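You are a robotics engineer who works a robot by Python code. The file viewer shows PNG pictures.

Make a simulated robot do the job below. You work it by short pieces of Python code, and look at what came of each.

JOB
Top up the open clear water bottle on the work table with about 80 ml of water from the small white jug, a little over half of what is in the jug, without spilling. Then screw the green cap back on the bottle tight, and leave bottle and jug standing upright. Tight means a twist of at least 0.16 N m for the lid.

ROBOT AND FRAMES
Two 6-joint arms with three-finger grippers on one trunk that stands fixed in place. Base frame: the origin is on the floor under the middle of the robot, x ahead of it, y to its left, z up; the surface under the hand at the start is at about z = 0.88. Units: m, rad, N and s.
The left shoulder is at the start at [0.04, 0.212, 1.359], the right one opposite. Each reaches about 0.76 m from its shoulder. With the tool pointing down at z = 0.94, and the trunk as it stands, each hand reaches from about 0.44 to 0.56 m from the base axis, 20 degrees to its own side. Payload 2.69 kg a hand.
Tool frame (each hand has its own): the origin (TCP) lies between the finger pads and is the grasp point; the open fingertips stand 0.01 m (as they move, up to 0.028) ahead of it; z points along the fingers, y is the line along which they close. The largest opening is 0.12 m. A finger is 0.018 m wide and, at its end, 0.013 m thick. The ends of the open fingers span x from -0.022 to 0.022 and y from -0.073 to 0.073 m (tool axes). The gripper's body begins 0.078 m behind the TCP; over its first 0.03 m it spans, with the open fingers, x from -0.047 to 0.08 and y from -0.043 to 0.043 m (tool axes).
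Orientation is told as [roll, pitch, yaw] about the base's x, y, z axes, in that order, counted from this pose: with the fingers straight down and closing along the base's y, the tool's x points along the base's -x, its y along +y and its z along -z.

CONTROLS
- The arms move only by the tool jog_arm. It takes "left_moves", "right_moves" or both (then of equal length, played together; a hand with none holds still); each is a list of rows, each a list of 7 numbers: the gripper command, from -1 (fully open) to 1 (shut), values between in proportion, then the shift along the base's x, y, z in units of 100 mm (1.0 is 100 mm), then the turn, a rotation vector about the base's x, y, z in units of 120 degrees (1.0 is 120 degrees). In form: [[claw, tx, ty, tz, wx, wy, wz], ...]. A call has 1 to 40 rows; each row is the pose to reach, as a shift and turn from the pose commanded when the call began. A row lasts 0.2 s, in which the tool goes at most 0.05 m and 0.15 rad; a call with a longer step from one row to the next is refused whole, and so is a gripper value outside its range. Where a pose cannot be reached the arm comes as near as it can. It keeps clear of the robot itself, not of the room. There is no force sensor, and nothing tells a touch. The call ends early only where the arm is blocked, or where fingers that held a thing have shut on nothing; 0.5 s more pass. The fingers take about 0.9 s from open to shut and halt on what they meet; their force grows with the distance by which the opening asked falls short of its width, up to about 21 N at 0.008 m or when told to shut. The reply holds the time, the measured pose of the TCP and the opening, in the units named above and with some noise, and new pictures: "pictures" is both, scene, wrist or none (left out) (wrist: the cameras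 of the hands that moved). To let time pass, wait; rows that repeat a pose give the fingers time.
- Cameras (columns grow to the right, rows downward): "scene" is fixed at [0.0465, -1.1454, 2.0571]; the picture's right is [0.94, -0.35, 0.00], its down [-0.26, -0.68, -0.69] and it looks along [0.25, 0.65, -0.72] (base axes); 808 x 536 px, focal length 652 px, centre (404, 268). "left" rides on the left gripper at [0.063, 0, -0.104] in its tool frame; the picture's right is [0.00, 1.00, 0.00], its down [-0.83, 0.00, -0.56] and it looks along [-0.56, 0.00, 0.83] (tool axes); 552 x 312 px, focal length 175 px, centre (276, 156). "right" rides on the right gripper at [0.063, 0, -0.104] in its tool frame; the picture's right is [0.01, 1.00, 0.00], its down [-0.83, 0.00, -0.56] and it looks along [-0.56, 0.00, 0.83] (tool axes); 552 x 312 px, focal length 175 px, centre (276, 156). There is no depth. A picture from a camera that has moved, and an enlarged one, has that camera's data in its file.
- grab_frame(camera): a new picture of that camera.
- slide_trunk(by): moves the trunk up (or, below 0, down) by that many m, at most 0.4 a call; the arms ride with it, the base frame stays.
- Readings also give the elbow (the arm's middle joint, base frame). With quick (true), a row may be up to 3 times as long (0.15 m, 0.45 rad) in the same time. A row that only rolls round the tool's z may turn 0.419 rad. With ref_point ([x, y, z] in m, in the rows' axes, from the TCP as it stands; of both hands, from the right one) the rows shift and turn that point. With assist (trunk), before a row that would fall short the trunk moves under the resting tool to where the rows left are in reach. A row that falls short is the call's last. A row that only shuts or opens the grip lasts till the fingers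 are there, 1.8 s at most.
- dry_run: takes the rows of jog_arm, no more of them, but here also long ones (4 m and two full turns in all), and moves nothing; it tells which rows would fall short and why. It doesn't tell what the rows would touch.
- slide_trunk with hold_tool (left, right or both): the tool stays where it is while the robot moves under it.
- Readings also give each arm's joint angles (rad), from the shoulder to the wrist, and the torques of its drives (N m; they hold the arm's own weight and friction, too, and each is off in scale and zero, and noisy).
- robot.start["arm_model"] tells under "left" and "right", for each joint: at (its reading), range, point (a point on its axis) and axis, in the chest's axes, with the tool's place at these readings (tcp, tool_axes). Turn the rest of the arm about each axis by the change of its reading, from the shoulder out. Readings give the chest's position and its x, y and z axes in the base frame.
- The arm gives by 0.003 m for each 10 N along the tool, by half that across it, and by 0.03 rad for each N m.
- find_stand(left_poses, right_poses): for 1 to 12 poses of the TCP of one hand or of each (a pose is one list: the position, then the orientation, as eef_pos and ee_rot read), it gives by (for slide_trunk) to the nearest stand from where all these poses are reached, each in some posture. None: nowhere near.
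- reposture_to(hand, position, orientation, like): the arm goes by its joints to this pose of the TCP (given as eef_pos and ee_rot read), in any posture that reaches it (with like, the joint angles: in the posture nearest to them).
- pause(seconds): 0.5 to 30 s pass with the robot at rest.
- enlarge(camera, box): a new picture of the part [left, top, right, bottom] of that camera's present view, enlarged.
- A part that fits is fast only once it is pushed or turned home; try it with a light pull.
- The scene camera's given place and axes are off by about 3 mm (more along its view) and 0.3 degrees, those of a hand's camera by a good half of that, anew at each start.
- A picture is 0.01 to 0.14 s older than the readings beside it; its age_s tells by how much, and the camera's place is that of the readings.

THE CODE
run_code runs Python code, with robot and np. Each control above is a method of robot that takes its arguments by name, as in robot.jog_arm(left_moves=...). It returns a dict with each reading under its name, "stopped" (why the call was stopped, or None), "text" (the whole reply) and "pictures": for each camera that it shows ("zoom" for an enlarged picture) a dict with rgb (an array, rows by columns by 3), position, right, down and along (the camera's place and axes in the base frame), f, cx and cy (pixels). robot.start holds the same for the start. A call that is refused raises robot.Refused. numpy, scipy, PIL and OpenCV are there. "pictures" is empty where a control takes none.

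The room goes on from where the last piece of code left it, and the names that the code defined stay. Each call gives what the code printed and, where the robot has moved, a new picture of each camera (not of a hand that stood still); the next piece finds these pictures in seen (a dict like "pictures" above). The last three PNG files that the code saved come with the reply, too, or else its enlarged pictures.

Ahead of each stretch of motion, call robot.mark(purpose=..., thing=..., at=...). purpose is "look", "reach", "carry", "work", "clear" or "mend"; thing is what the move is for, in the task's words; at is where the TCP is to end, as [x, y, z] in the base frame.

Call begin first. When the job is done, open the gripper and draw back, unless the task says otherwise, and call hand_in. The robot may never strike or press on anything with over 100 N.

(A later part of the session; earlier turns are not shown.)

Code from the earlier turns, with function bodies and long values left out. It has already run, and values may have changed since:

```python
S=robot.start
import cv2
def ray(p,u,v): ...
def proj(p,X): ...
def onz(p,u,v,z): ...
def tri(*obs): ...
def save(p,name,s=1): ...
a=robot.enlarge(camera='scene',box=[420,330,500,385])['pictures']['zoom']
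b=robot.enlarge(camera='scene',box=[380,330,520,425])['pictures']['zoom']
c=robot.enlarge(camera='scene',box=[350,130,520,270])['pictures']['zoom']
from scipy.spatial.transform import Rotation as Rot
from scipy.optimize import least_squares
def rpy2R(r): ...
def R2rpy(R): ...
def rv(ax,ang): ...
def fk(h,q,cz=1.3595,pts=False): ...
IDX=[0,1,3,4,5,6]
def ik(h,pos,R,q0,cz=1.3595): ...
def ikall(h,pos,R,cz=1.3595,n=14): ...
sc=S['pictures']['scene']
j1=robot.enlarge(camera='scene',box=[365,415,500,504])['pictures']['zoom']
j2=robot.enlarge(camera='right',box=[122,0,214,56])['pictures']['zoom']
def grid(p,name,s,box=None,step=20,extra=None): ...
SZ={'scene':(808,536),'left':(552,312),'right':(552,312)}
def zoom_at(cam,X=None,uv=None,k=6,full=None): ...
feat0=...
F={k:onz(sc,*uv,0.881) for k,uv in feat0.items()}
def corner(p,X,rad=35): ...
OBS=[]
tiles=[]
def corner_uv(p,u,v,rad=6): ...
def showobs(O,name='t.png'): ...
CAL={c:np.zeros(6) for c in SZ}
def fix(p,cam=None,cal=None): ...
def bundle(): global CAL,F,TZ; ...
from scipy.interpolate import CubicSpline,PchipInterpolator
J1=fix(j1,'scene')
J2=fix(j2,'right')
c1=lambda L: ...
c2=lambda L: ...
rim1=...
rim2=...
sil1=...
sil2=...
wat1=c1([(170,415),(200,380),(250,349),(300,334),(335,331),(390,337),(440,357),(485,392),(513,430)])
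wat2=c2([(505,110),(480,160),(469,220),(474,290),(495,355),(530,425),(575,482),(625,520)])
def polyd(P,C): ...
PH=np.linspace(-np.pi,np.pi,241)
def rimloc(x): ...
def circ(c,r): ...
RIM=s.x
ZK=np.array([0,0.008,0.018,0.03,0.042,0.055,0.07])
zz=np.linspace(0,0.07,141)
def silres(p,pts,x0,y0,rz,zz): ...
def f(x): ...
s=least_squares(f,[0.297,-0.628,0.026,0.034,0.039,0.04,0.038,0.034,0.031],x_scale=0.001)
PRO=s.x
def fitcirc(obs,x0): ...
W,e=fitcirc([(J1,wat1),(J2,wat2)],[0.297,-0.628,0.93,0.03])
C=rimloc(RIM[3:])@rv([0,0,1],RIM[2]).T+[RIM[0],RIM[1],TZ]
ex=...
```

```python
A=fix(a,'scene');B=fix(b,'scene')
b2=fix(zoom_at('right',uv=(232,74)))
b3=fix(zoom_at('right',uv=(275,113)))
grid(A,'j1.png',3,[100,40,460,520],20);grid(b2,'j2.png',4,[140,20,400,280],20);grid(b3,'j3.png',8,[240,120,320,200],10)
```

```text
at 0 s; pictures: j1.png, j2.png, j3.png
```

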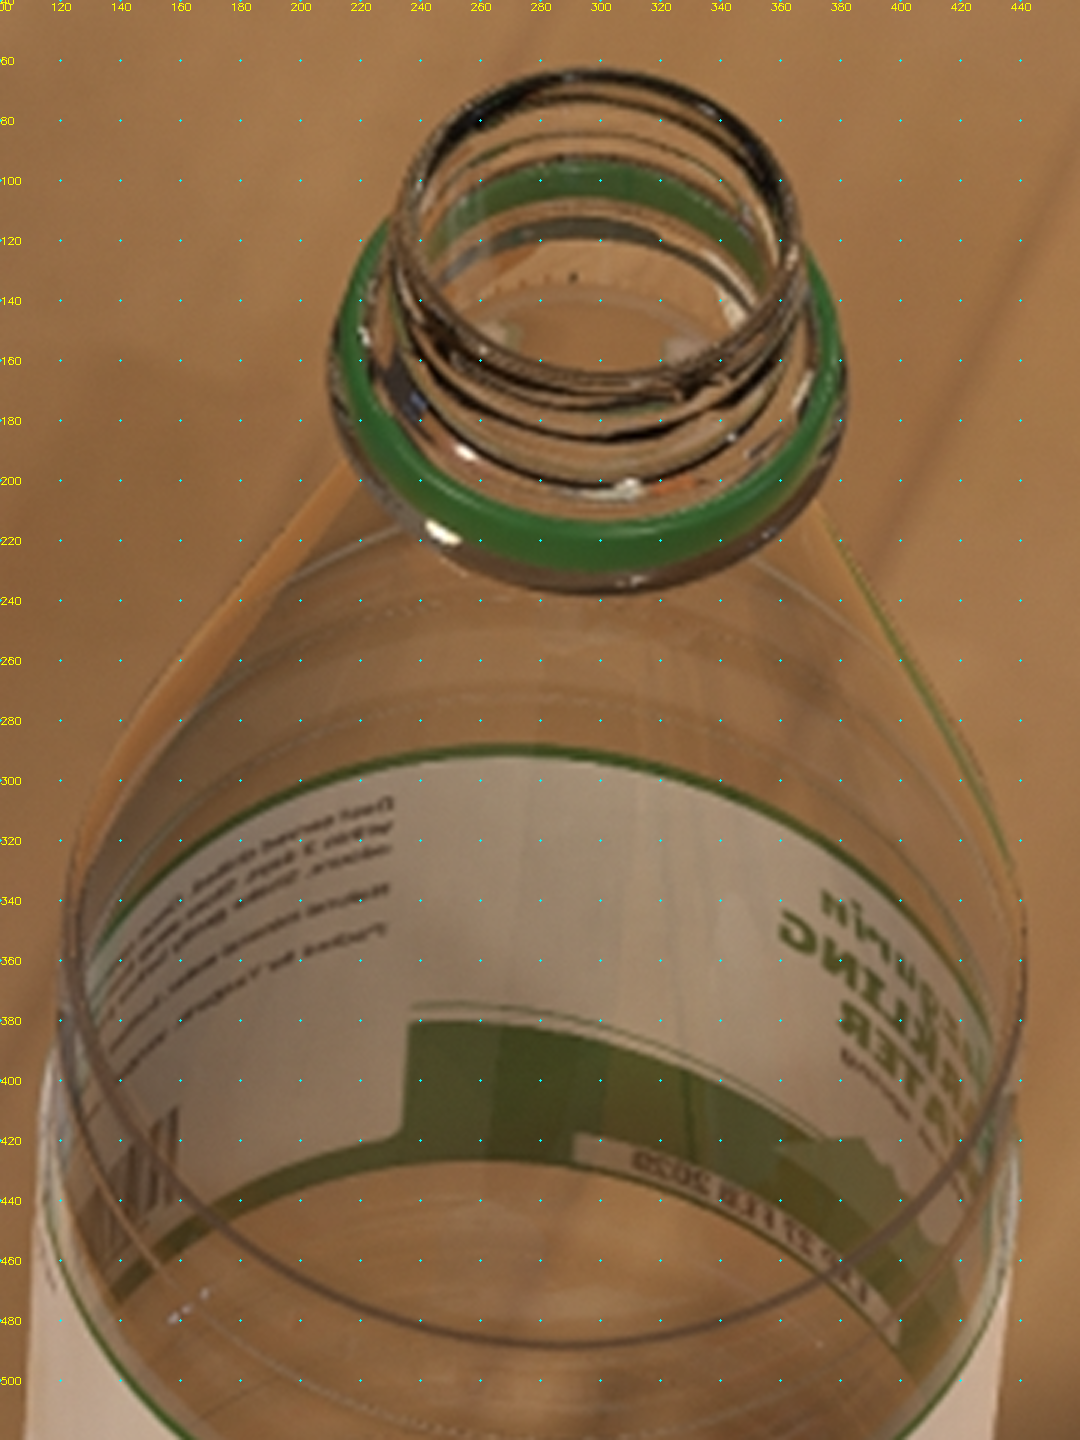

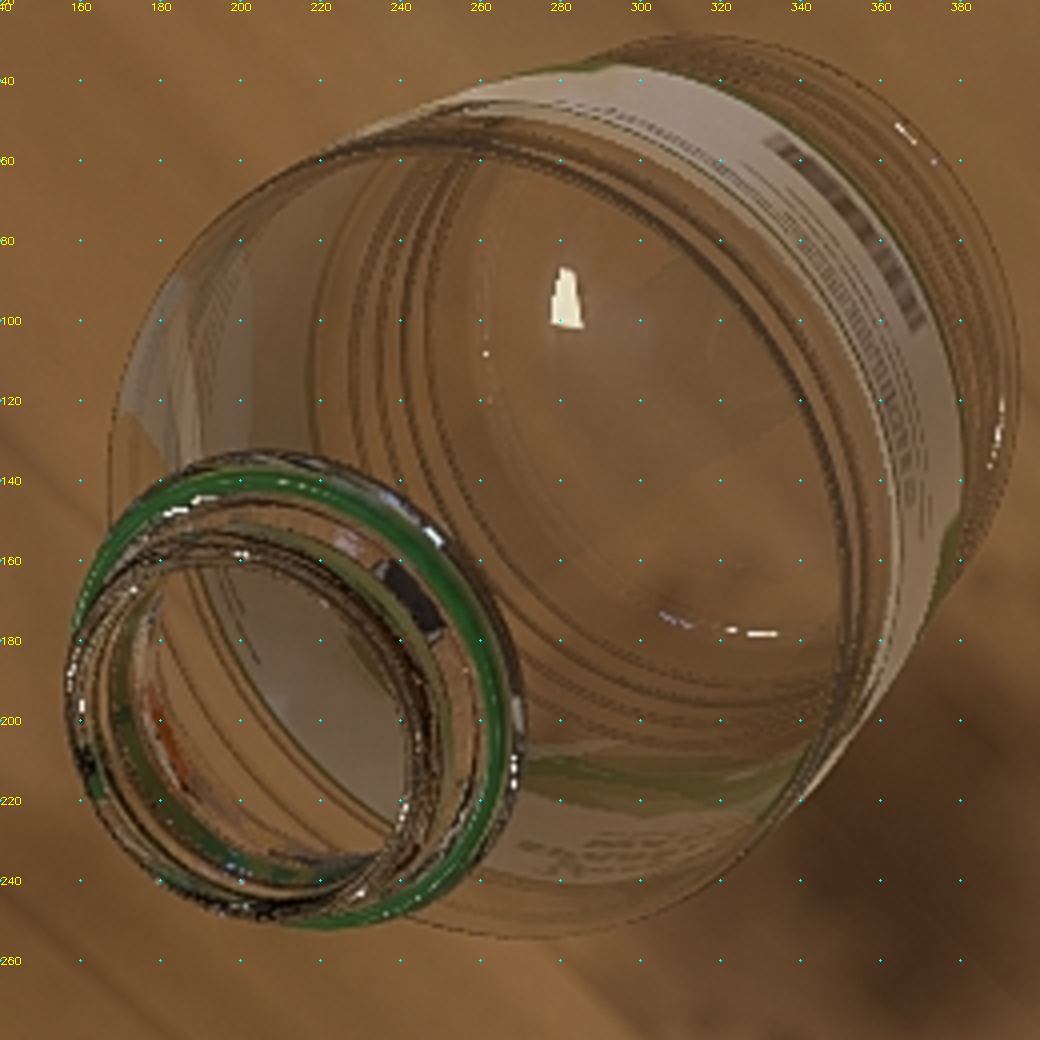

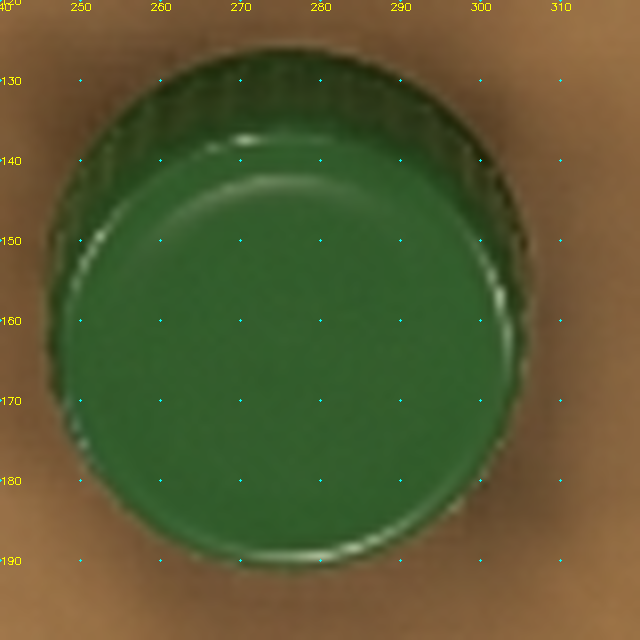

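```python
cA=lambda L:np.array(L)/3+[100,40]; cB=lambda L:np.array(L)/4+[140,20]; cC=lambda L:np.array(L)/8+[240,120]
mA=cA([(394,225),(410,165),(450,117),(510,81),(585,68),(660,78),(730,113),(780,170),(799,235),(785,297),(740,352),(680,381),(610,391),(540,382),(470,351),(415,295)])
mB=cB([(66,690),(76,630),(110,575),(160,546),(220,540),(290,560),(360,615),(405,690),(420,770),(405,845),(360,898),(290,921),(220,913),(150,875),(95,805)])
M,e=fitcirc([(A,mA),(b2,mB)],[0.382,-0.49,1.09,0.0125]);print('mouth',M,e)
wA=cA([(76,960),(92,1060),(150,1165),(250,1260),(400,1326),(550,1346),(700,1327),(830,1272),(940,1180),(1005,1070),(1023,980),(290,582),(390,533),(760,560),(850,622)])
wB=cB([(330,155),(430,143),(550,165),(660,225),(760,325),(825,450),(848,570),(843,680)])
WB,e=fitcirc([(A,wA),(b2,wB)],[0.382,-0.49,1.03,0.03]);print('water',WB,WB[2]-TZ,e)
rA=cA([(328,375),(345,455),(400,525),(490,577),(600,596),(700,578),(790,520),(838,450),(848,385)])
rB=cB([(200,462),(270,450),(350,468),(430,520),(495,610),(525,710),(518,800)])
RG,e=fitcirc([(A,rA),(b2,rB)],[0.382,-0.49,1.07,0.016]);print('ring',RG,e)
lt=np.array([(440,400),(470,443),(520,476),(585,488),(640,477),(690,445),(715,405),(690,305),(640,265),(575,251),(510,265),(460,300)])/1.5
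LT,e=fitcirc([(B,lt),(b2,cB([(480,108),(620,140),(760,240),(860,390),(893,540),(875,680)]))],[0.382,-0.49,1.01,0.032]);print('label top',LT,e)
def fitax(p,P,z0,r0,xy):
    s=least_squares(lambda x:polyd(P,proj(p,circ([xy[0],xy[1],x[0]],x[1]))),[z0,r0],x_scale=0.001);return s.x,np.std(s.fun)
print('label bot',fitax(B,np.array([(440,525),(470,566),(520,596),(570,605),(630,594),(680,562),(702,530)])/1.5,0.97,0.032,M))
print('base',fitax(B,np.array([(445,668),(475,707),(520,730),(565,736),(620,725),(665,692),(687,648)])/1.5,0.88,0.032,M))
# cap: cylinder silhouette
capA=np.array([(828,285),(836,248),(860,213),(895,193),(930,188),(975,196),(1012,222),(1034,262),(1038,300),(1030,340),(1005,373),(970,393),(930,398),(885,388),(848,362),(829,325)])/1.5
capC=cC([(46,310),(55,220),(100,135),(180,70),(285,48),(390,70),(475,135),(522,225),(531,320),(515,415),(465,500),(380,557),(290,572),(190,553),(110,497),(62,415)])
def capres(x):
    z_=np.linspace(0,x[3],40);rz=x[2]-np.clip(z_-(x[3]-0.001),0,1)*0.8
    return np.r_[silres(A,capA,x[0],x[1],rz,z_),silres(b3,capC,x[0],x[1],rz,z_)]*1000
s=least_squares(capres,[0.511,-0.398,0.015,0.014],x_scale=0.001);CAP=s.x;print('cap',CAP,np.std(s.fun))
JC=np.array([0.2924,-0.6325,TZ]);JY=RIM[2];RJ0=rv([0,0,1],JY)
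def onplane(p,u,v,P0,n):
    o,d=ray(p,u,v);return o+d*((np.array(P0)-o)@n)/(d@n)
for uv in c2([(770,470),(820,520),(900,600),(980,665),(1060,705),(1095,715),(1080,640),(1020,570),(965,520)]):
    print(RJ0.T@(onplane(J2,*uv,JC,RJ0[:,1])-JC))
print('handle ends',RJ0.T@(tri((J1,*c1([(505,60)])[0]),(J2,*c2([(1040,700)])[0]))[0]-JC))
grid(A,'j1.png',2,None,0,[(circ(x[:3],x[3]),(255,0,0)) for x in (M,WB,RG,LT)])
```

```text
mouth [ 0.3808 -0.4928  1.0915  0.0127] 0.5558874527898011
water [ 0.381  -0.493   1.0162  0.0321] 0.13746398529214 2.6995075119950562
ring [ 0.381  -0.4928  1.0753  0.0165] 0.404206828702185
label top [ 0.3807 -0.4933  0.991   0.0323] 1.524314563037501
label bot (array([0.9421, 0.033 ]), np.float64(0.41384188736056615))
base (array([0.8812, 0.0315]), np.float64(0.6490592468481347))
cap [ 0.5121 -0.3991  0.0157  0.0112] 0.21708134043103236
[-0.0272 -0.      0.08  ]
[-0.0361  0.      0.0816]
[-0.0507  0.      0.0842]
[-0.063   0.      0.0814]
[-0.0715 -0.      0.0686]
[-0.0742  0.      0.0597]
[-0.0602  0.      0.0336]
[-0.0459 -0.      0.0274]
[-0.0357 -0.      0.028 ]
handle ends [-0.0713 -0.0008  0.0775]
at 0 s; pictures: j1.png
```

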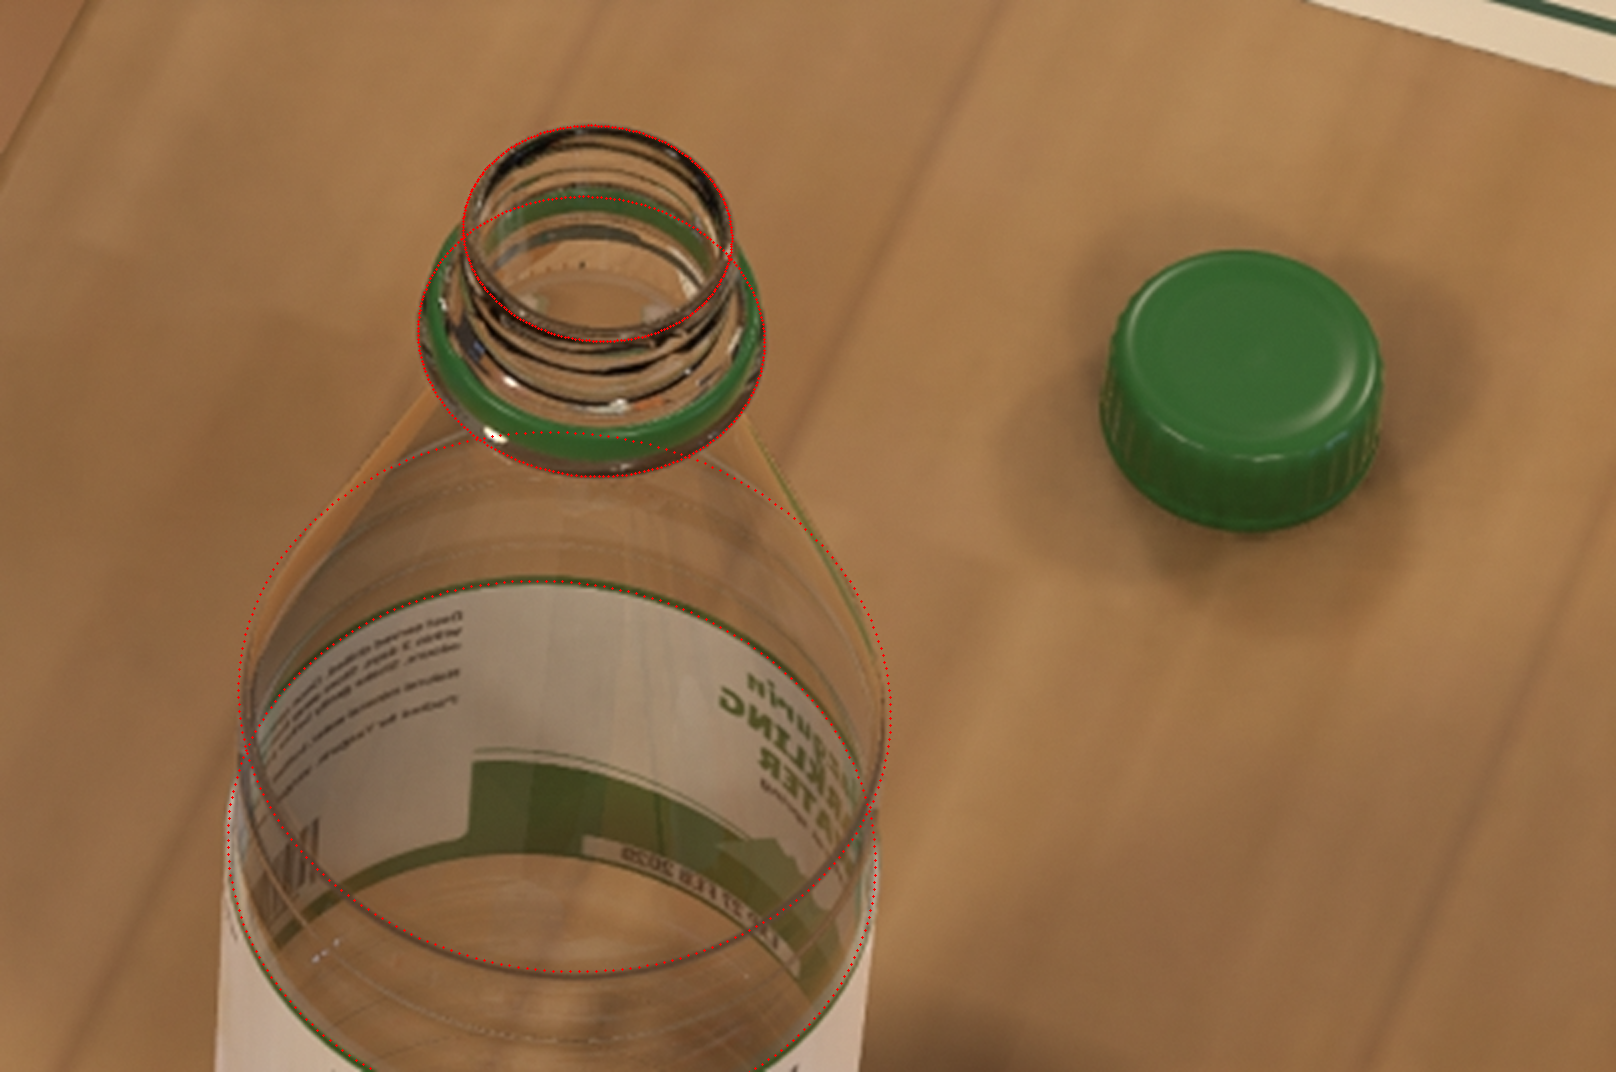

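```python
BX=np.array([0.3809,-0.4928]);MZ=1.0915
shA=cA([(345,460),(300,515),(250,580),(200,643),(150,708),(112,770),(85,830),(68,890),(58,1000),(818,505),(855,570),(900,650),(950,740),(990,815),(1015,875),(1026,930),(1026,1000)])
BK=np.array([1.0,1.012,1.024,1.036,1.048,1.060,1.070]);bz=np.linspace(1.0,1.07,141)
s=least_squares(lambda x:np.r_[silres(A,shA,BX[0],BX[1],CubicSpline(BK,x)(bz),bz-TZ),0.02*np.diff(x,2),0.2*(x[-1]-0.013)]*1000,[0.0325,0.032,0.03,0.027,0.022,0.017,0.013],x_scale=0.001)
BP=s.x;print(BP,np.std(s.fun))
def brad(z): return np.where(z<1.07,CubicSpline(BK,BP)(np.clip(z,1.0,1.07))-0.0005,0.0109)
def bvol(z,z0=1.0155):
    t=np.linspace(z0,z,300);return np.trapezoid(np.pi*brad(t)**2,t)*1e6
print([(round(z,3),round(bvol(z),1)) for z in np.arange(1.02,1.095,0.005)])
print(fitax(A,wA[:11],1.016,0.031,BX))
hp=JC+RJ0@[-0.058,0,0.085]
for cz in (1.37,1.3,1.22,1.14):
    print('cz',cz)
    for n,p,r in (('handle',hp,[0,0,JY+np.pi]),('cap',[0.5121,-0.3991,0.908],[0,0,0]),('top',[*BX,1.11],[0,0,0])):
        print('  ',n,[np.round(q,2).tolist() for q in ikall('right',np.array(p),rpy2R(r),cz)])
```

```text
[0.0267 0.0318 0.028  0.0238 0.0195 0.0152 0.013 ] 0.23510813033670158
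[(np.float64(1.02), np.float64(12.6)), (np.float64(1.025), np.float64(25.0)), (np.float64(1.03), np.float64(35.8)), (np.float64(1.035), np.float64(45.3)), (np.float64(1.04), np.float64(53.4)), (np.float64(1.045), np.float64(60.3)), (np.float64(1.05), np.float64(66.1)), (np.float64(1.055), np.float64(70.8)), (np.float64(1.06), np.float64(74.6)), (np.float64(1.065), np.float64(77.7)), (np.float64(1.07), np.float64(80.3)), (np.float64(1.075), np.float64(82.2)), (np.float64(1.08), np.float64(84.0)), (np.float64(1.085), np.float64(85.9)), (np.float64(1.09), np.float64(87.8))]
(array([1.0137, 0.0312]), np.float64(1.3459385610991965))
cz 1.37
   handle [[0.48, 0.9, 0.0, 0.77, -2.37, 1.5, 1.75], [0.48, 0.9, 0.0, 0.77, 0.77, -1.5, -1.4]]
   cap []
   top []
cz 1.3
   handle [[0.44, 1.02, 0.0, 1.01, -2.25, 1.68, 1.87], [0.44, 1.03, 0.0, 1.01, 0.89, -1.68, -1.27]]
   cap [[1.12, 0.36, 0.0, 0.21, 0.16, -1.36, -0.36]]
   top [[-0.63, 2.24, 0.0, 1.41, 2.32, -1.05, -0.15]]
cz 1.22
   handle [[0.55, 1.12, 0.0, 1.12, -2.2, 1.89, 1.92], [0.55, 1.12, 0.0, 1.12, 0.94, -1.89, -1.22]]
   cap [[1.02, 0.39, 0.0, 0.74, 0.21, -1.79, -0.29]]
   top [[-0.48, 2.31, 0.0, 1.32, 2.38, -1.27, -0.19]]
cz 1.14
   handle [[-0.53, 2.03, 0.0, 1.12, -0.94, 1.28, 1.92], [-0.53, 2.03, 0.0, 1.12, 2.2, -1.28, -1.22]]
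   cap [[1.14, 0.41, 0.0, 0.84, 0.19, -2.01, -0.29]]
   top [[-0.43, 2.41, 0.0, 1.12, 2.49, -1.49, -0.3]]
at 0 s; pictures: none, as the robot has not moved
```

```python
zk=np.array([0,0.008,0.018,0.03,0.042,0.055,0.07,0.083,0.093,0.1]);rk=np.array([0.0265,0.0307,0.0342,0.0373,0.0373,0.0348,0.031,0.0292,0.030,0.0316])
jr=PchipInterpolator(zk,rk)
def jrad(z,ph): return jr(z)+0.0082*np.exp(-np.abs(ph/0.333)**1.755)*np.clip((z-0.075)/0.025,0,1)**1.5
g=np.mgrid[-0.04:0.04:0.001,-0.04:0.04:0.001,0.006:0.1:0.001].reshape(3,-1).T+0.0005
g=g[np.hypot(g[:,0],g[:,1])<jrad(g[:,2],np.arctan2(g[:,1],g[:,0]))-0.0037]
V0=(g[:,2]<0.056).sum()/1000;print('V0',V0)
def vkeep(th,lip=(0.0365,0.1)):
    th=np.radians(th);return ((-(g[:,0]-lip[0])*np.sin(th)+(g[:,2]-lip[1])*np.cos(th))<0).sum()/1000
print([(t,round(vkeep(t)),round(vkeep(t,(0.028,0.1)))) for t in range(44,82,2)])
LIP=np.array([0.039,0,0.0995])
def RJ(psi,th): return rv([0,0,1],np.radians(psi))@rv([0,1,0],np.radians(th))
def grasp(beta,s=-0.058,z=0.085):
    Rg=rv([0,1,0],-np.radians(beta))@np.diag([1.,-1,-1]);return np.array([s,0,z]),Rg
def tool_for(lip,psi,th,G):
    R=RJ(psi,th);return np.array(lip)+R@(G[0]-LIP),R@G[1]
qup=np.array([-0.5,2.2,0,1.3,2.2,-1.3,-1.2]);qdn=np.array([0.55,1.0,0,1.2,0.94,-1.7,-1.2])
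for beta in (0,10):
  G=grasp(beta)
  for cz in (0.98,1.06,1.14,1.2):
    p,R=tool_for(JC+RJ0@LIP,np.degrees(JY),0,G);q,e=ik('right',p,R,qup,cz)
    print('beta',beta,'cz',cz,'grasp',np.round(q,2),round(e,3))
    for psi in (-140,-160,-180,-200,-220):
        o=[]
        for th in (45,74):
            p,R=tool_for([*BX,1.1],psi,th,G);q,e=ik('right',p,R,qup,cz);o.append((np.round(q[IDX],2).tolist(),round(e,3)))
        print('    ',psi,o)
```

```text
V0 159.276
[(44, 176, 199), (46, 168, 193), (48, 159, 186), (50, 150, 179), (52, 140, 171), (54, 130, 163), (56, 119, 154), (58, 108, 144), (60, 97, 134), (62, 86, 123), (64, 75, 112), (66, 65, 101), (68, 55, 91), (70, 46, 81), (72, 38, 71), (74, 30, 61), (76, 23, 53), (78, 16, 44), (80, 11, 35)]
beta 0 cz 0.98 grasp [-0.51  2.27  0.    0.67  2.41 -1.71 -1.44] 0.0
     -140 [([0.01, 2.38, 1.13, 2.86, -1.27, -0.92], np.float64(0.054)), ([0.37, 2.0, 1.25, 2.86, -1.11, -0.91], np.float64(0.04))]
     -160 [([-0.11, 2.45, 0.98, 2.86, -1.23, -0.7], np.float64(0.024)), ([0.25, 2.14, 1.21, 2.85, -0.97, -0.77], np.float64(0.0))]
     -180 [([-0.22, 2.51, 0.82, 2.8, -1.24, -0.44], np.float64(0.0)), ([0.42, 2.13, 1.52, 2.18, -0.72, -0.06], np.float64(0.0))]
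     -200 [([-0.18, 2.55, 0.95, 2.52, -1.12, -0.0], np.float64(0.0)), ([0.38, 2.26, 1.71, 1.6, -0.73, 0.69], np.float64(0.0))]
     -220 [([-0.15, 2.57, 1.06, 2.24, -1.11, 0.43], np.float64(0.008)), ([0.24, 2.47, 1.77, 1.35, -0.89, 1.22], np.float64(0.0))]
beta 0 cz 1.06 grasp [-0.44  2.13  0.    0.99  2.26 -1.48 -1.28] 0.0
     -140 [([-0.06, 2.27, 1.2, 2.86, -1.23, -1.01], np.float64(0.024)), ([0.27, 1.88, 1.22, 2.86, -1.19, -1.05], np.float64(0.01))]
     -160 [([-0.14, 2.33, 1.12, 2.83, -1.13, -0.75], np.float64(0.0)), ([0.81, 1.57, 1.49, 1.98, -1.17, -0.34], np.float64(0.001))]
     -180 [([-0.06, 2.34, 1.27, 2.51, -0.95, -0.26], np.float64(0.0)), ([0.85, 1.57, 1.74, 1.5, -1.17, 0.19], np.float64(0.009))]
     -200 [([-0.05, 2.38, 1.37, 2.19, -0.9, 0.26], np.float64(0.0)), ([0.65, 1.75, 1.97, 1.13, -1.12, 0.76], np.float64(0.0))]
     -220 [([-0.09, 2.45, 1.4, 1.96, -0.98, 0.73], np.float64(0.0)), ([0.28, 2.2, 2.03, 1.0, -1.08, 1.43], np.float64(0.0))]
beta 0 cz 1.14 grasp [-0.53  2.03  0.    1.12  2.2  -1.28 -1.22] 0.0
     -140 [([-0.17, 2.16, 1.25, 2.86, -1.16, -1.11], np.float64(0.002)), ([0.48, 1.57, 1.25, 2.48, -1.29, -0.96], np.float64(0.006))]
     -160 [([-0.06, 2.12, 1.4, 2.56, -0.93, -0.63], np.float64(0.0)), ([0.59, 1.57, 1.4, 2.11, -1.14, -0.55], np.float64(0.037))]
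     -180 [([0.01, 2.12, 1.53, 2.15, -0.81, -0.04], np.float64(0.0)), ([0.67, 1.57, 1.76, 1.46, -1.13, 0.22], np.float64(0.048))]
     -200 [([-0.01, 2.18, 1.62, 1.8, -0.83, 0.54], np.float64(0.0)), ([0.58, 1.57, 2.08, 0.91, -1.31, 0.86], np.float64(0.031))]
     -220 [([-0.08, 2.27, 1.65, 1.61, -0.93, 1.02], np.float64(0.0)), ([0.38, 1.71, 2.21, 0.66, -1.43, 1.29], np.float64(0.0))]
beta 0 cz 1.2 grasp [-0.71  2.01  0.    1.13  2.27 -1.1  -1.24] 0.0
     -140 [([-0.19, 2.03, 1.36, 2.75, -1.03, -1.11], np.float64(0.0)), ([0.24, 1.57, 1.19, 2.65, -1.26, -1.2], np.float64(0.019))]
     -160 [([-0.03, 1.95, 1.53, 2.32, -0.84, -0.53], np.float64(0.0)), ([0.35, 1.57, 1.31, 2.33, -1.06, -0.82], np.float64(0.055))]
     -180 [([0.04, 1.93, 1.66, 1.85, -0.79, 0.12], np.float64(0.0)), ([0.48, 1.57, 1.8, 1.38, -1.02, 0.29], np.float64(0.072))]
     -200 [([-0.01, 2.0, 1.74, 1.51, -0.83, 0.71], np.float64(0.0)), ([0.33, 1.57, 2.18, 0.68, -1.28, 1.1], np.float64(0.048))]
     -220 [([-0.11, 2.13, 1.77, 1.36, -0.93, 1.2], np.float64(0.0)), ([0.24, 1.57, 2.27, 0.46, -1.51, 1.35], np.float64(0.011))]
beta 10 cz 0.98 grasp [-0.55  2.34  0.    0.75  2.3  -1.69 -1.38] 0.0
     -140 [([-0.14, 2.51, 0.94, 2.86, -1.44, -0.96], np.float64(0.054)), ([0.27, 2.14, 1.19, 2.86, -1.19, -0.9], np.float64(0.048))]
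     -160 [([-0.26, 2.55, 0.78, 2.86, -1.43, -0.71], np.float64(0.03)), ([0.15, 2.26, 1.11, 2.86, -1.1, -0.74], np.float64(0.008))]
     -180 [([-0.4, 2.57, 0.52, 2.86, -1.5, -0.49], np.float64(0.011)), ([0.25, 2.3, 1.33, 2.47, -0.88, -0.23], np.float64(0.0))]
     -200 [([-0.34, 2.57, 0.65, 2.66, -1.37, -0.15], np.float64(0.015)), ([0.26, 2.4, 1.51, 2.0, -0.81, 0.41], np.float64(0.0))]
     -220 [([-0.28, 2.57, 0.78, 2.44, -1.31, 0.24], np.float64(0.023)), ([0.16, 2.55, 1.57, 1.73, -0.92, 0.92], np.float64(0.0))]
beta 10 cz 1.06 grasp [-0.51  2.21  0.    1.04  2.19 -1.47 -1.2 ] 0.0
     -140 [([-0.18, 2.4, 1.08, 2.86, -1.35, -1.01], np.float64(0.025)), ([0.18, 2.02, 1.18, 2.86, -1.24, -1.03], np.float64(0.016))]
     -160 [([-0.28, 2.44, 0.94, 2.86, -1.32, -0.75], np.float64(0.003)), ([0.33, 1.99, 1.38, 2.5, -1.01, -0.59], np.float64(0.0))]
     -180 [([-0.25, 2.45, 1.01, 2.68, -1.18, -0.37], np.float64(0.0)), ([0.49, 1.96, 1.65, 1.9, -0.91, 0.09], np.float64(0.0))]
     -200 [([-0.23, 2.48, 1.08, 2.46, -1.12, 0.06], np.float64(0.0)), ([0.4, 2.1, 1.81, 1.51, -0.91, 0.71], np.float64(0.0))]
     -220 [([-0.24, 2.51, 1.1, 2.26, -1.15, 0.47], np.float64(0.0)), ([0.22, 2.34, 1.87, 1.35, -0.99, 1.24], np.float64(0.0))]
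beta 10 cz 1.14 grasp [-0.63  2.13  0.    1.15  2.15 -1.27 -1.12] 0.0
     -140 [([-0.28, 2.29, 1.17, 2.86, -1.25, -1.08], np.float64(0.003)), ([0.21, 1.82, 1.25, 2.69, -1.23, -1.05], np.float64(0.0))]
     -160 [([-0.22, 2.29, 1.25, 2.69, -1.07, -0.68], np.float64(0.0)), ([0.66, 1.57, 1.49, 1.95, -1.25, -0.39], np.float64(0.015))]
     -180 [([-0.18, 2.29, 1.34, 2.43, -0.95, -0.21], np.float64(0.0)), ([0.7, 1.57, 1.75, 1.5, -1.24, 0.19], np.float64(0.023))]
     -200 [([-0.17, 2.32, 1.4, 2.18, -0.93, 0.28], np.float64(0.0)), ([0.66, 1.57, 1.99, 1.1, -1.37, 0.71], np.float64(0.011))]
     -220 [([-0.2, 2.37, 1.42, 1.99, -0.99, 0.72], np.float64(0.0)), ([0.25, 2.02, 2.08, 1.0, -1.2, 1.38], np.float64(0.0))]
beta 10 cz 1.2 grasp [-0.8   2.12  0.    1.16  2.2  -1.1  -1.11] 0.0
     -140 [([-0.3, 2.19, 1.31, 2.77, -1.09, -1.08], np.float64(0.0)), ([0.37, 1.57, 1.28, 2.38, -1.31, -0.98], np.float64(0.009))]
     -160 [([-0.22, 2.16, 1.41, 2.53, -0.91, -0.62], np.float64(0.0)), ([0.47, 1.57, 1.43, 2.05, -1.17, -0.53], np.float64(0.037))]
     -180 [([-0.18, 2.16, 1.5, 2.22, -0.82, -0.09], np.float64(0.0)), ([0.52, 1.57, 1.76, 1.47, -1.16, 0.22], np.float64(0.047))]
     -200 [([-0.19, 2.2, 1.55, 1.94, -0.83, 0.45], np.float64(0.0)), ([0.45, 1.57, 2.06, 0.97, -1.32, 0.86], np.float64(0.032))]
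     -220 [([-0.22, 2.25, 1.57, 1.77, -0.92, 0.91], np.float64(0.0)), ([0.37, 1.57, 2.18, 0.72, -1.52, 1.2], np.float64(0.002))]
at 0 s; pictures: none, as the robot has not moved
```

```python
Cc=fix(c,'scene');P0=np.array(S['right_eef_pos']);Rr0=rpy2R(S['right_ee_rot'])
def toolpt(p,u,v,axis,val,P=P0,R=Rr0):
    n=R[:,axis];return R.T@(onplane(p,u,v,P+n*val,n)-P)
for n,uv,y in (('tip out L',(657,718),-0.073),('tip out R',(722,703),-0.073),('joint',(710,588),-0.078),('prox top',(657,431),-0.025),('body LB',(575,408),-0.043),('body RB',(742,372),-0.043),('body RT',(748,225),-0.043),('body LT',(570,255),-0.043),('box RT',(783,182),-0.02),('box RB',(778,283),-0.02),('dbl tip L',(449,445),0.06),('dbl tip',(504,433),0.06),('dbl tip',(528,425),0.06),('dbl top',(476,309),0.06),('cam L',(300,263),-0.0),('cam B',(368,347),-0.012),('wrist L',(492,60),0),('wrist R',(730,90),0)):
    print(n,toolpt(Cc,uv[0]/1.5,uv[1]/1.5,1,y))
h1=fix(robot.enlarge(camera='right',box=[80,90,480,300])['pictures']['zoom'],'right')
grid(h1,'j1.png',2.5)
h2=robot.enlarge(camera='scene',box=[330,0,470,90])['pictures']['zoom'];save(h2,'j2.png')
T=np.array([robot.grab_frame(camera='right').get('right_joint torques',[np.nan]*7) for i in range(6)]);print(T)
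```

```text
tip out L [ 0.0122 -0.073   0.0032]
tip out R [-0.008  -0.073   0.0045]
joint [ 0.0009 -0.078  -0.048 ]
prox top [-0.0057 -0.025  -0.0594]
body LB [ 0.0275 -0.043  -0.0927]
body RB [-0.0217 -0.043  -0.0902]
body RT [-0.0203 -0.043  -0.1409]
body LT [ 0.0304 -0.043  -0.1454]
box RT [-0.0415 -0.02   -0.1327]
box RB [-0.0425 -0.02   -0.0978]
dbl tip L [0.024  0.06   0.0061]
dbl tip [0.0059 0.06   0.0069]
dbl tip [-0.0021  0.06    0.0062]
dbl top [ 0.0154  0.06   -0.0447]
cam L [ 0.0896  0.     -0.1279]
cam B [ 0.0752 -0.012  -0.1041]
wrist L [ 0.0353 -0.     -0.1788]
wrist R [-0.0337  0.     -0.1513]
[[nan nan nan nan nan nan nan]
 [nan nan nan nan nan nan nan]
 [nan nan nan nan nan nan nan]
 [nan nan nan nan nan nan nan]
 [nan nan nan nan nan nan nan]
 [nan nan nan nan nan nan nan]]
at 0 s; pictures: j1.png, j2.png
```

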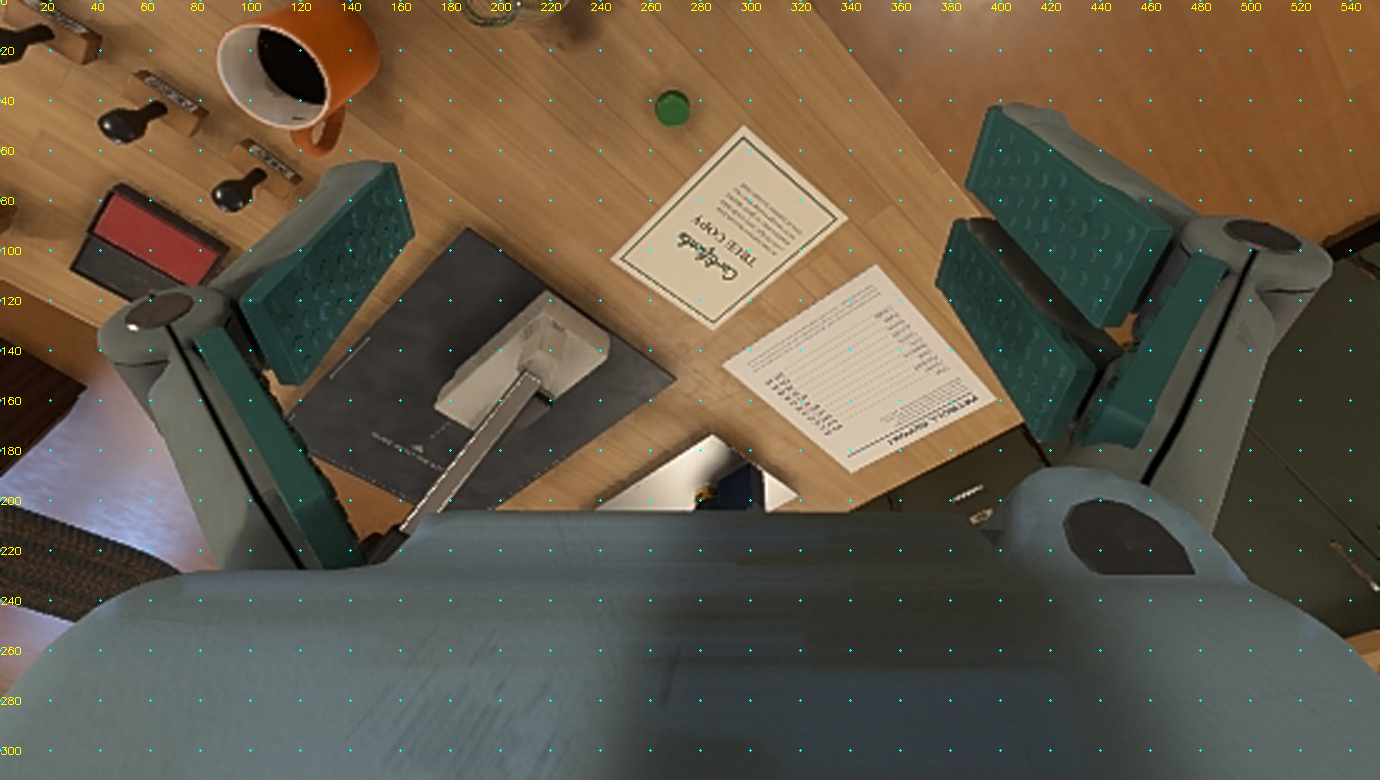

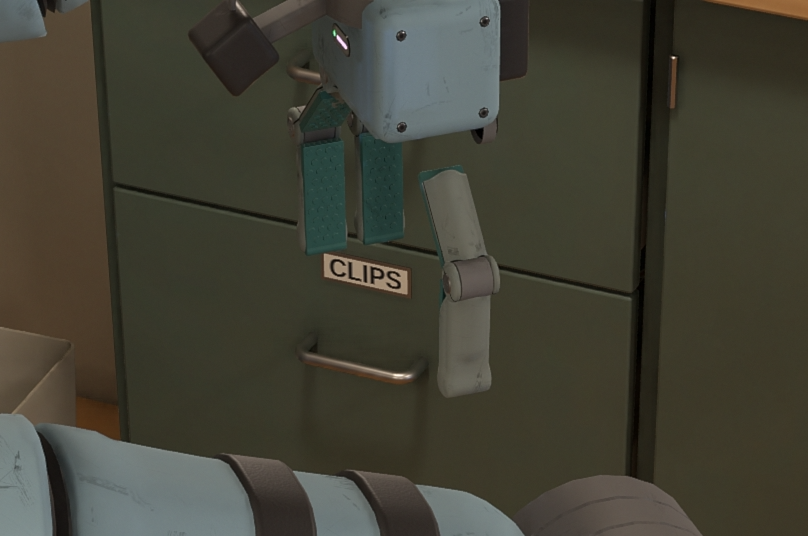

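```python
G=grasp(0,-0.063,0.062)
BEL=np.array([0,0,0.036])
def smooth(t): t=np.clip(t,0,1);return t*t*(3-2*t)
def jugpath(psi1,th1,lip1,n=30,Gp=None):
    Gp=Gp or G
    b0=JC+BEL;b1=np.array(lip1)+RJ(psi1,th1)@(BEL-LIP)
    ctrl=[b0,b0+[-0.005,-0.005,0.11],np.array([0.44,-0.60,b1[2]-0.01]),b1]
    out=[]
    for t in smooth(np.arange(1,n+1)/n):
        bb=(1-t)**3*ctrl[0]+3*t*(1-t)**2*ctrl[1]+3*t*t*(1-t)*ctrl[2]+t**3*ctrl[3]
        psi=np.degrees(JY)+(psi1-np.degrees(JY))*smooth((t-0.05)/0.95);th=th1*np.sin(np.pi/2*np.clip((t-0.06)/0.94,0,1))**1.2
        R=RJ(psi,th);o=bb-R@BEL
        out.append((o+R@Gp[0],R@Gp[1],o,R))
    return out
zs,ps=np.meshgrid(np.linspace(0,0.1,51),np.linspace(-np.pi,np.pi,73));rr=jrad(zs,ps)
JP=np.stack([rr*np.cos(ps),rr*np.sin(ps),zs],-1).reshape(-1,3)
JP=np.vstack([JP,[[s_,n_,z_] for s_,z_ in ((-0.06,0.087),(-0.073,0.078),(-0.078,0.06),(-0.07,0.037),(-0.05,0.024)) for n_ in (-0.008,0.008)]])
def boxp(x,y,z,n=7): return np.mgrid[x[0]:x[1]:n*1j,y[0]:y[1]:n*1j,z[0]:z[1]:n*1j].reshape(3,-1).T
HP=np.vstack([boxp((-.022,.022),(-.03,.03),(-.078,.028)),boxp((-.047,.035),(-.043,.043),(-.2,-.078)),boxp((.035,.095),(-.02,.02),(-.14,-.095))])
def dbot(P):
    r=np.hypot(P[:,0]-BX[0],P[:,1]-BX[1]);z=P[:,2]
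    zz_=np.linspace(0.88,MZ,107);rb=np.interp(zz_,[0.88,1.01,1.06,1.074,1.075,1.081,1.082,MZ],[0.033,0.033,0.016,0.013,0.0167,0.016,0.0138,0.013])
    return np.hypot(np.clip(r[:,None]-rb,0,None),z[:,None]-zz_).min()
for cz in (1.04,1.07,1.10,1.13):
  for psi in (-195,-210):
    sd=np.array([np.cos(np.radians(psi)),np.sin(np.radians(psi)),0])
    L1=np.array([*BX,MZ+0.012])-0.004*sd
    path=jugpath(psi,44,L1,15)
    path+=[(*tool_for(L1-[0,0,0.005],psi,th,G),L1-[0,0,0.005]-RJ(psi,th)@LIP,RJ(psi,th)) for th in (55,65,74)]
    q=qup;Q=[];E=[];D=[]
    for p,R,o,Rj in path:
        q,e=ik('right',p,R,q,cz);Q.append(q);E.append(e);P=fk('right',q,cz,True)[2]
        arm=np.vstack([np.linspace(P[i],P[i+1],10) for i in range(1,5)])
        D.append((dbot(JP@Rj.T+o),dbot(HP@R.T+p),dbot(arm)))
    Q=np.array(Q);print(cz,psi,'err',np.round(max(E),4),np.argmax(E),'min',Q.min(0)[IDX].round(2),'max',Q.max(0)[IDX].round(2),'clear',np.min(D[:12],0).round(3),np.min(D,0).round(3))
```

```text
1.04 -195 err 0.0133 6 min [-0.81  2.    0.21  1.37 -1.85 -1.5 ] max [ 0.4   2.44  1.79  2.86 -0.68  0.7 ] clear [0.014 0.022 0.118] [0.006 0.022 0.118]
1.04 -210 err 0.0111 6 min [-0.81  2.14  0.21  1.12 -1.84 -1.47] max [ 0.27  2.47  1.86  2.86 -0.78  1.16] clear [0.013 0.022 0.118] [0.006 0.022 0.118]
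1.07 -195 err 0.0054 6 min [-0.81  1.77  0.22  1.2  -1.78 -1.4 ] max [ 0.53  2.38  1.87  2.86 -0.71  0.68] clear [0.014 0.022 0.118] [0.006 0.022 0.118]
1.07 -210 err 0.003 6 min [-0.81  2.02  0.21  0.99 -1.77 -1.37] max [ 0.31  2.41  1.94  2.86 -0.79  1.18] clear [0.013 0.022 0.118] [0.006 0.022 0.118]
1.1 -195 err 0.0092 17 min [-0.66  1.57  0.46  1.07 -1.59 -1.35] max [ 0.64  2.32  1.91  2.83 -0.7   0.67] clear [0.014 0.022 0.118] [0.006 0.022 0.118]
1.1 -210 err 0.0 14 min [-0.65  1.83  0.53  0.86 -1.57 -1.32] max [ 0.38  2.35  2.01  2.77 -0.79  1.13] clear [0.013 0.022 0.118] [0.006 0.022 0.118]
1.13 -195 err 0.0211 17 min [-0.6   1.57  0.66  1.01 -1.47 -1.31] max [ 0.56  2.26  1.94  2.74 -0.72  0.7 ] clear [0.014 0.022 0.118] [0.006 0.022 0.118]
1.13 -210 err 0.0045 17 min [-0.59  1.57  0.69  0.74 -1.45 -1.29] max [ 0.5   2.29  2.06  2.68 -0.79  1.14] clear [0.013 0.022 0.118] [0.006 0.022 0.118]
at 0 s; pictures: none, as the robot has not moved
```

```python
from scipy.spatial.transform import Slerp
CMD={'right':[np.array([0.3835,-0.3959,1.3029]),rpy2R([0,0,0]),-1.0]}
LAST=S
def g4w(w): return float(np.clip(1-w/0.06,-1,1))
def mkrows(poses,h='right'):
    p0,Rc,_=CMD[h]
    return [[float(g_)]+list((np.array(p)-p0)*10)+list(Rot.from_matrix(R@Rc.T).as_rotvec()/np.radians(120)) for p,R,g_ in poses]
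def rep(r,h='right'):
    global LAST;LAST=r
    print('stop',r['stopped'],'t',r['time'],'pos',r[h+'_eef_pos'],'rot',r[h+'_ee_rot'],'w',r[h+'_gripper_width'],'cz',r['chest position'][2])
    print('  cmd',CMD[h][0],R2rpy(CMD[h][1]),'q',r[h+'_joint angles'],'tau',r[h+'_joint torques'])
def go(poses,h='right',pictures='none',quiet=False):
    global LAST
    kw={h+'_moves':mkrows(poses,h)}
    if pictures!='none': kw['pictures']=pictures
    r=robot.jog_arm(**kw)
    if r['stopped']: print(r['text']);CMD[h]=[np.array(r[h+'_eef_pos']),rpy2R(r[h+'_ee_rot']),poses[-1][2]]
    else: CMD[h]=[np.array(poses[-1][0],float),poses[-1][1],poses[-1][2]]
    LAST=r
    if not quiet: rep(r,h)
    return r
def line(p1,R1=None,g1=None,n=10,h='right',start=None,ease=True):
    p0,Ra,g0=start or CMD[h]
    R1=Ra if R1 is None else R1;g1=g0 if g1 is None else g1
    w=Rot.from_matrix(R1@Ra.T).as_rotvec();ts=np.arange(1,n+1)/n
    return [(p0+(np.array(p1)-p0)*t,Rot.from_rotvec(w*t).as_matrix()@Ra,g0+(g1-g0)*t) for t in (smooth(ts) if ease else ts)]
def slide(by):
    r=robot.slide_trunk(by=by)
    for h in CMD: CMD[h][0]=CMD[h][0]+[0,0,by]
    rep(r);return r
def addobs(cam='right',keys=None,rad=9):
    full=fix(robot.grab_frame(camera=cam)['pictures'][cam],cam);new=[]
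    for k,X in F.items():
        if keys and k not in keys: continue
        uv=proj(full,X);W_,H_=SZ[cam]
        if (X-full['position'])@full['along']<0.05 or not(4<uv[0]<W_-4 and 4<uv[1]<228): continue
        p=zoom_at(cam,uv=uv);new.append((k,p,corner_uv(p,*proj(fix(p),X),rad)))
    return new
PG=JC+RJ0@G[0];RG_=RJ0@G[1];print(PG)
poses=line([PG[0],PG[1],1.303],RG_,g4w(0.05),10)
print(robot.dry_run(right_moves=mkrows(poses))['text'])
robot.mark(purpose='reach',thing='small white jug',at=PG.tolist())
r=go(poses)
N1=addobs();showobs(N1)
```

```text
[ 0.3364 -0.5874  0.9408]
every row is in reach
stop None t 2.9 pos [0.3351, -0.5852, 1.304] rot [0.003, 0.004, 0.799] w 0.0483 cz 1.3599
  cmd [ 0.3364 -0.5874  1.303 ] [0.     0.     0.7983] q [-0.445, 2.208, 0.0, 0.888, 2.327, -1.578, -1.328] tau [8.3, 10.84, -0.32, -3.16, 0.0, -0.09, -0.06]
at 3 s; pictures: scene, right, t.png
```

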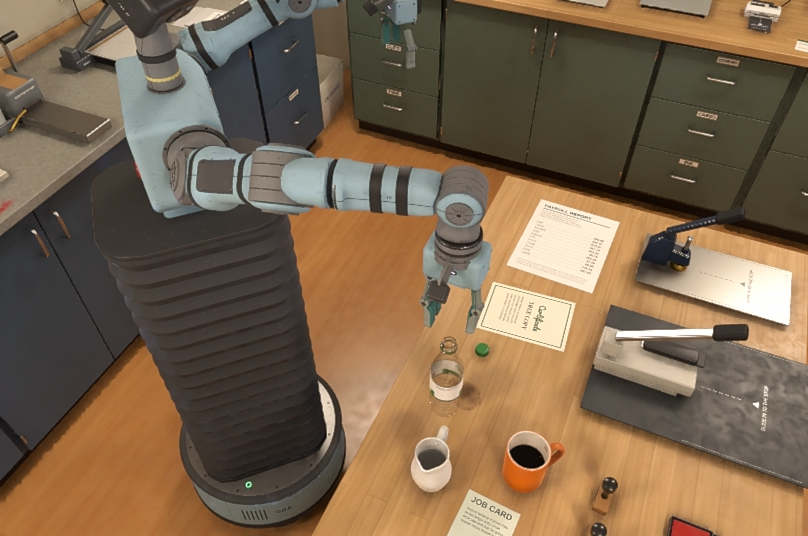

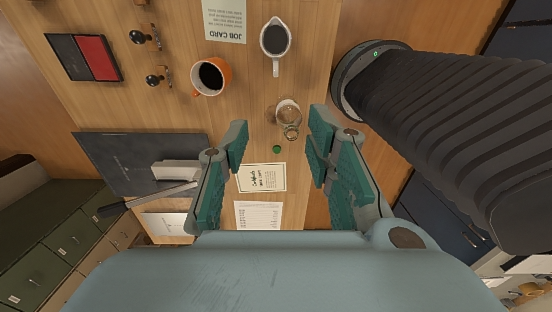

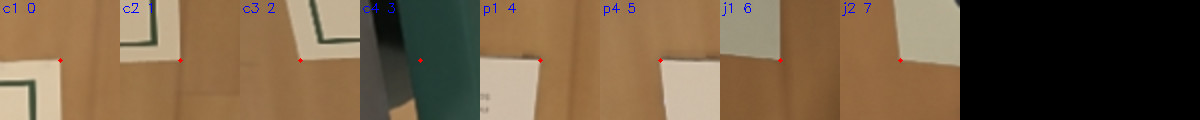

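```python
pr=S['pictures']['right']
CT=Rr0.T@(np.array(pr['position'])-P0);CR=Rr0.T@np.array([pr['right'],pr['down'],pr['along']]).T;print(CT,CR)
def pose_of(p):
    Mx=np.array([p['right'],p['down'],p['along']]).T;R=Rot.from_matrix(Mx@CR.T).as_matrix();return np.array(p['position'])-R@CT,R
for k,p,cc in N1: print(k,pose_of(p)[0],R2rpy(pose_of(p)[1]),cc-proj(fix(p),F[k]))
OBS+=[o for o in N1 if o[0]!='c4'];bundle()
k1=zoom_at('right',uv=(275,45),k=4);k2=zoom_at('right',uv=(286,128),k=5);k3=robot.enlarge(camera='right',box=[180,95,390,235])['pictures']['zoom'];k3['cam']='right'
RIMP=rimloc(RIM[3:])
grid(fix(k1),'j1.png',3,[140,0,420,312],0,[(RIMP@RJ0.T+JC,(255,0,0)),(np.linspace([-0.03,0,0.085],[-0.075,0,0.08],10)@RJ0.T+JC,(0,0,255))])
grid(fix(k2),'j2.png',3,[140,0,420,312],0,[(circ(M[:3],M[3]),(255,0,0)),(circ([CAP[0],CAP[1],TZ+CAP[3]],0.015),(255,0,0))]);grid(k3,'j3.png',2.5)
```

```text
[ 0.0631  0.0002 -0.105 ] [[ 0.0051 -0.8318 -0.5552]
 [ 1.      0.0058  0.0005]
 [ 0.0027 -0.5552  0.8318]]
c1 [ 0.3349 -0.5867  1.3042] [0.0046 0.0034 0.7962] [ 0.6917 -0.8522]
c2 [ 0.3349 -0.5867  1.3042] [0.0046 0.0034 0.7962] [ 0.242  -0.8961]
c3 [ 0.3349 -0.5867  1.3042] [0.0046 0.0034 0.7962] [ 0.3245 -0.8543]
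c4 [ 0.3349 -0.5867  1.3042] [0.0046 0.0034 0.7962] [-6.2407  3.8005]
p1 [ 0.3349 -0.5867  1.3042] [0.0046 0.0034 0.7962] [ 0.2835 -0.6103]
p4 [ 0.3349 -0.5867  1.3042] [0.0046 0.0034 0.7962] [ 0.3172 -0.7505]
j1 [ 0.3349 -0.5867  1.3042] [0.0046 0.0034 0.7962] [ 1.4504 -1.94  ]
j2 [ 0.3349 -0.5867  1.3042] [0.0046 0.0034 0.7962] [ 1.1912 -2.2374]
cost 3.7107386765297274 134 TZ 0.8784662728697341
{'scene': array([-0.0007,  0.0006,  0.0021, -0.0037, -0.0006,  0.0042]), 'left': array([ 0.0001,  0.0003,  0.0012, -0.0004,  0.0009, -0.0007]), 'right': array([-0.0009, -0.0001, -0.0027,  0.0001, -0.0006, -0.0009])}
{'c1': array([ 0.5289, -0.3342,  0.8785]), 'c2': array([ 0.6277, -0.2209,  0.8784]), 'c3': array([ 0.779 , -0.3525,  0.8784]), 'c4': array([ 0.6803, -0.4658,  0.8785]), 'p1': array([ 0.6838, -0.1823,  0.8791]), 'p2': array([0.8885, 0.0083, 0.8786]), 'p3': array([ 1.0361, -0.1501,  0.8789]), 'p4': array([ 0.8314, -0.3405,  0.8793]), 'j1': array([ 0.3514, -0.6798,  0.8784]), 'j2': array([ 0.4186, -0.7572,  0.8785])}
at 3 s; pictures: j1.png, j2.png, j3.png
```

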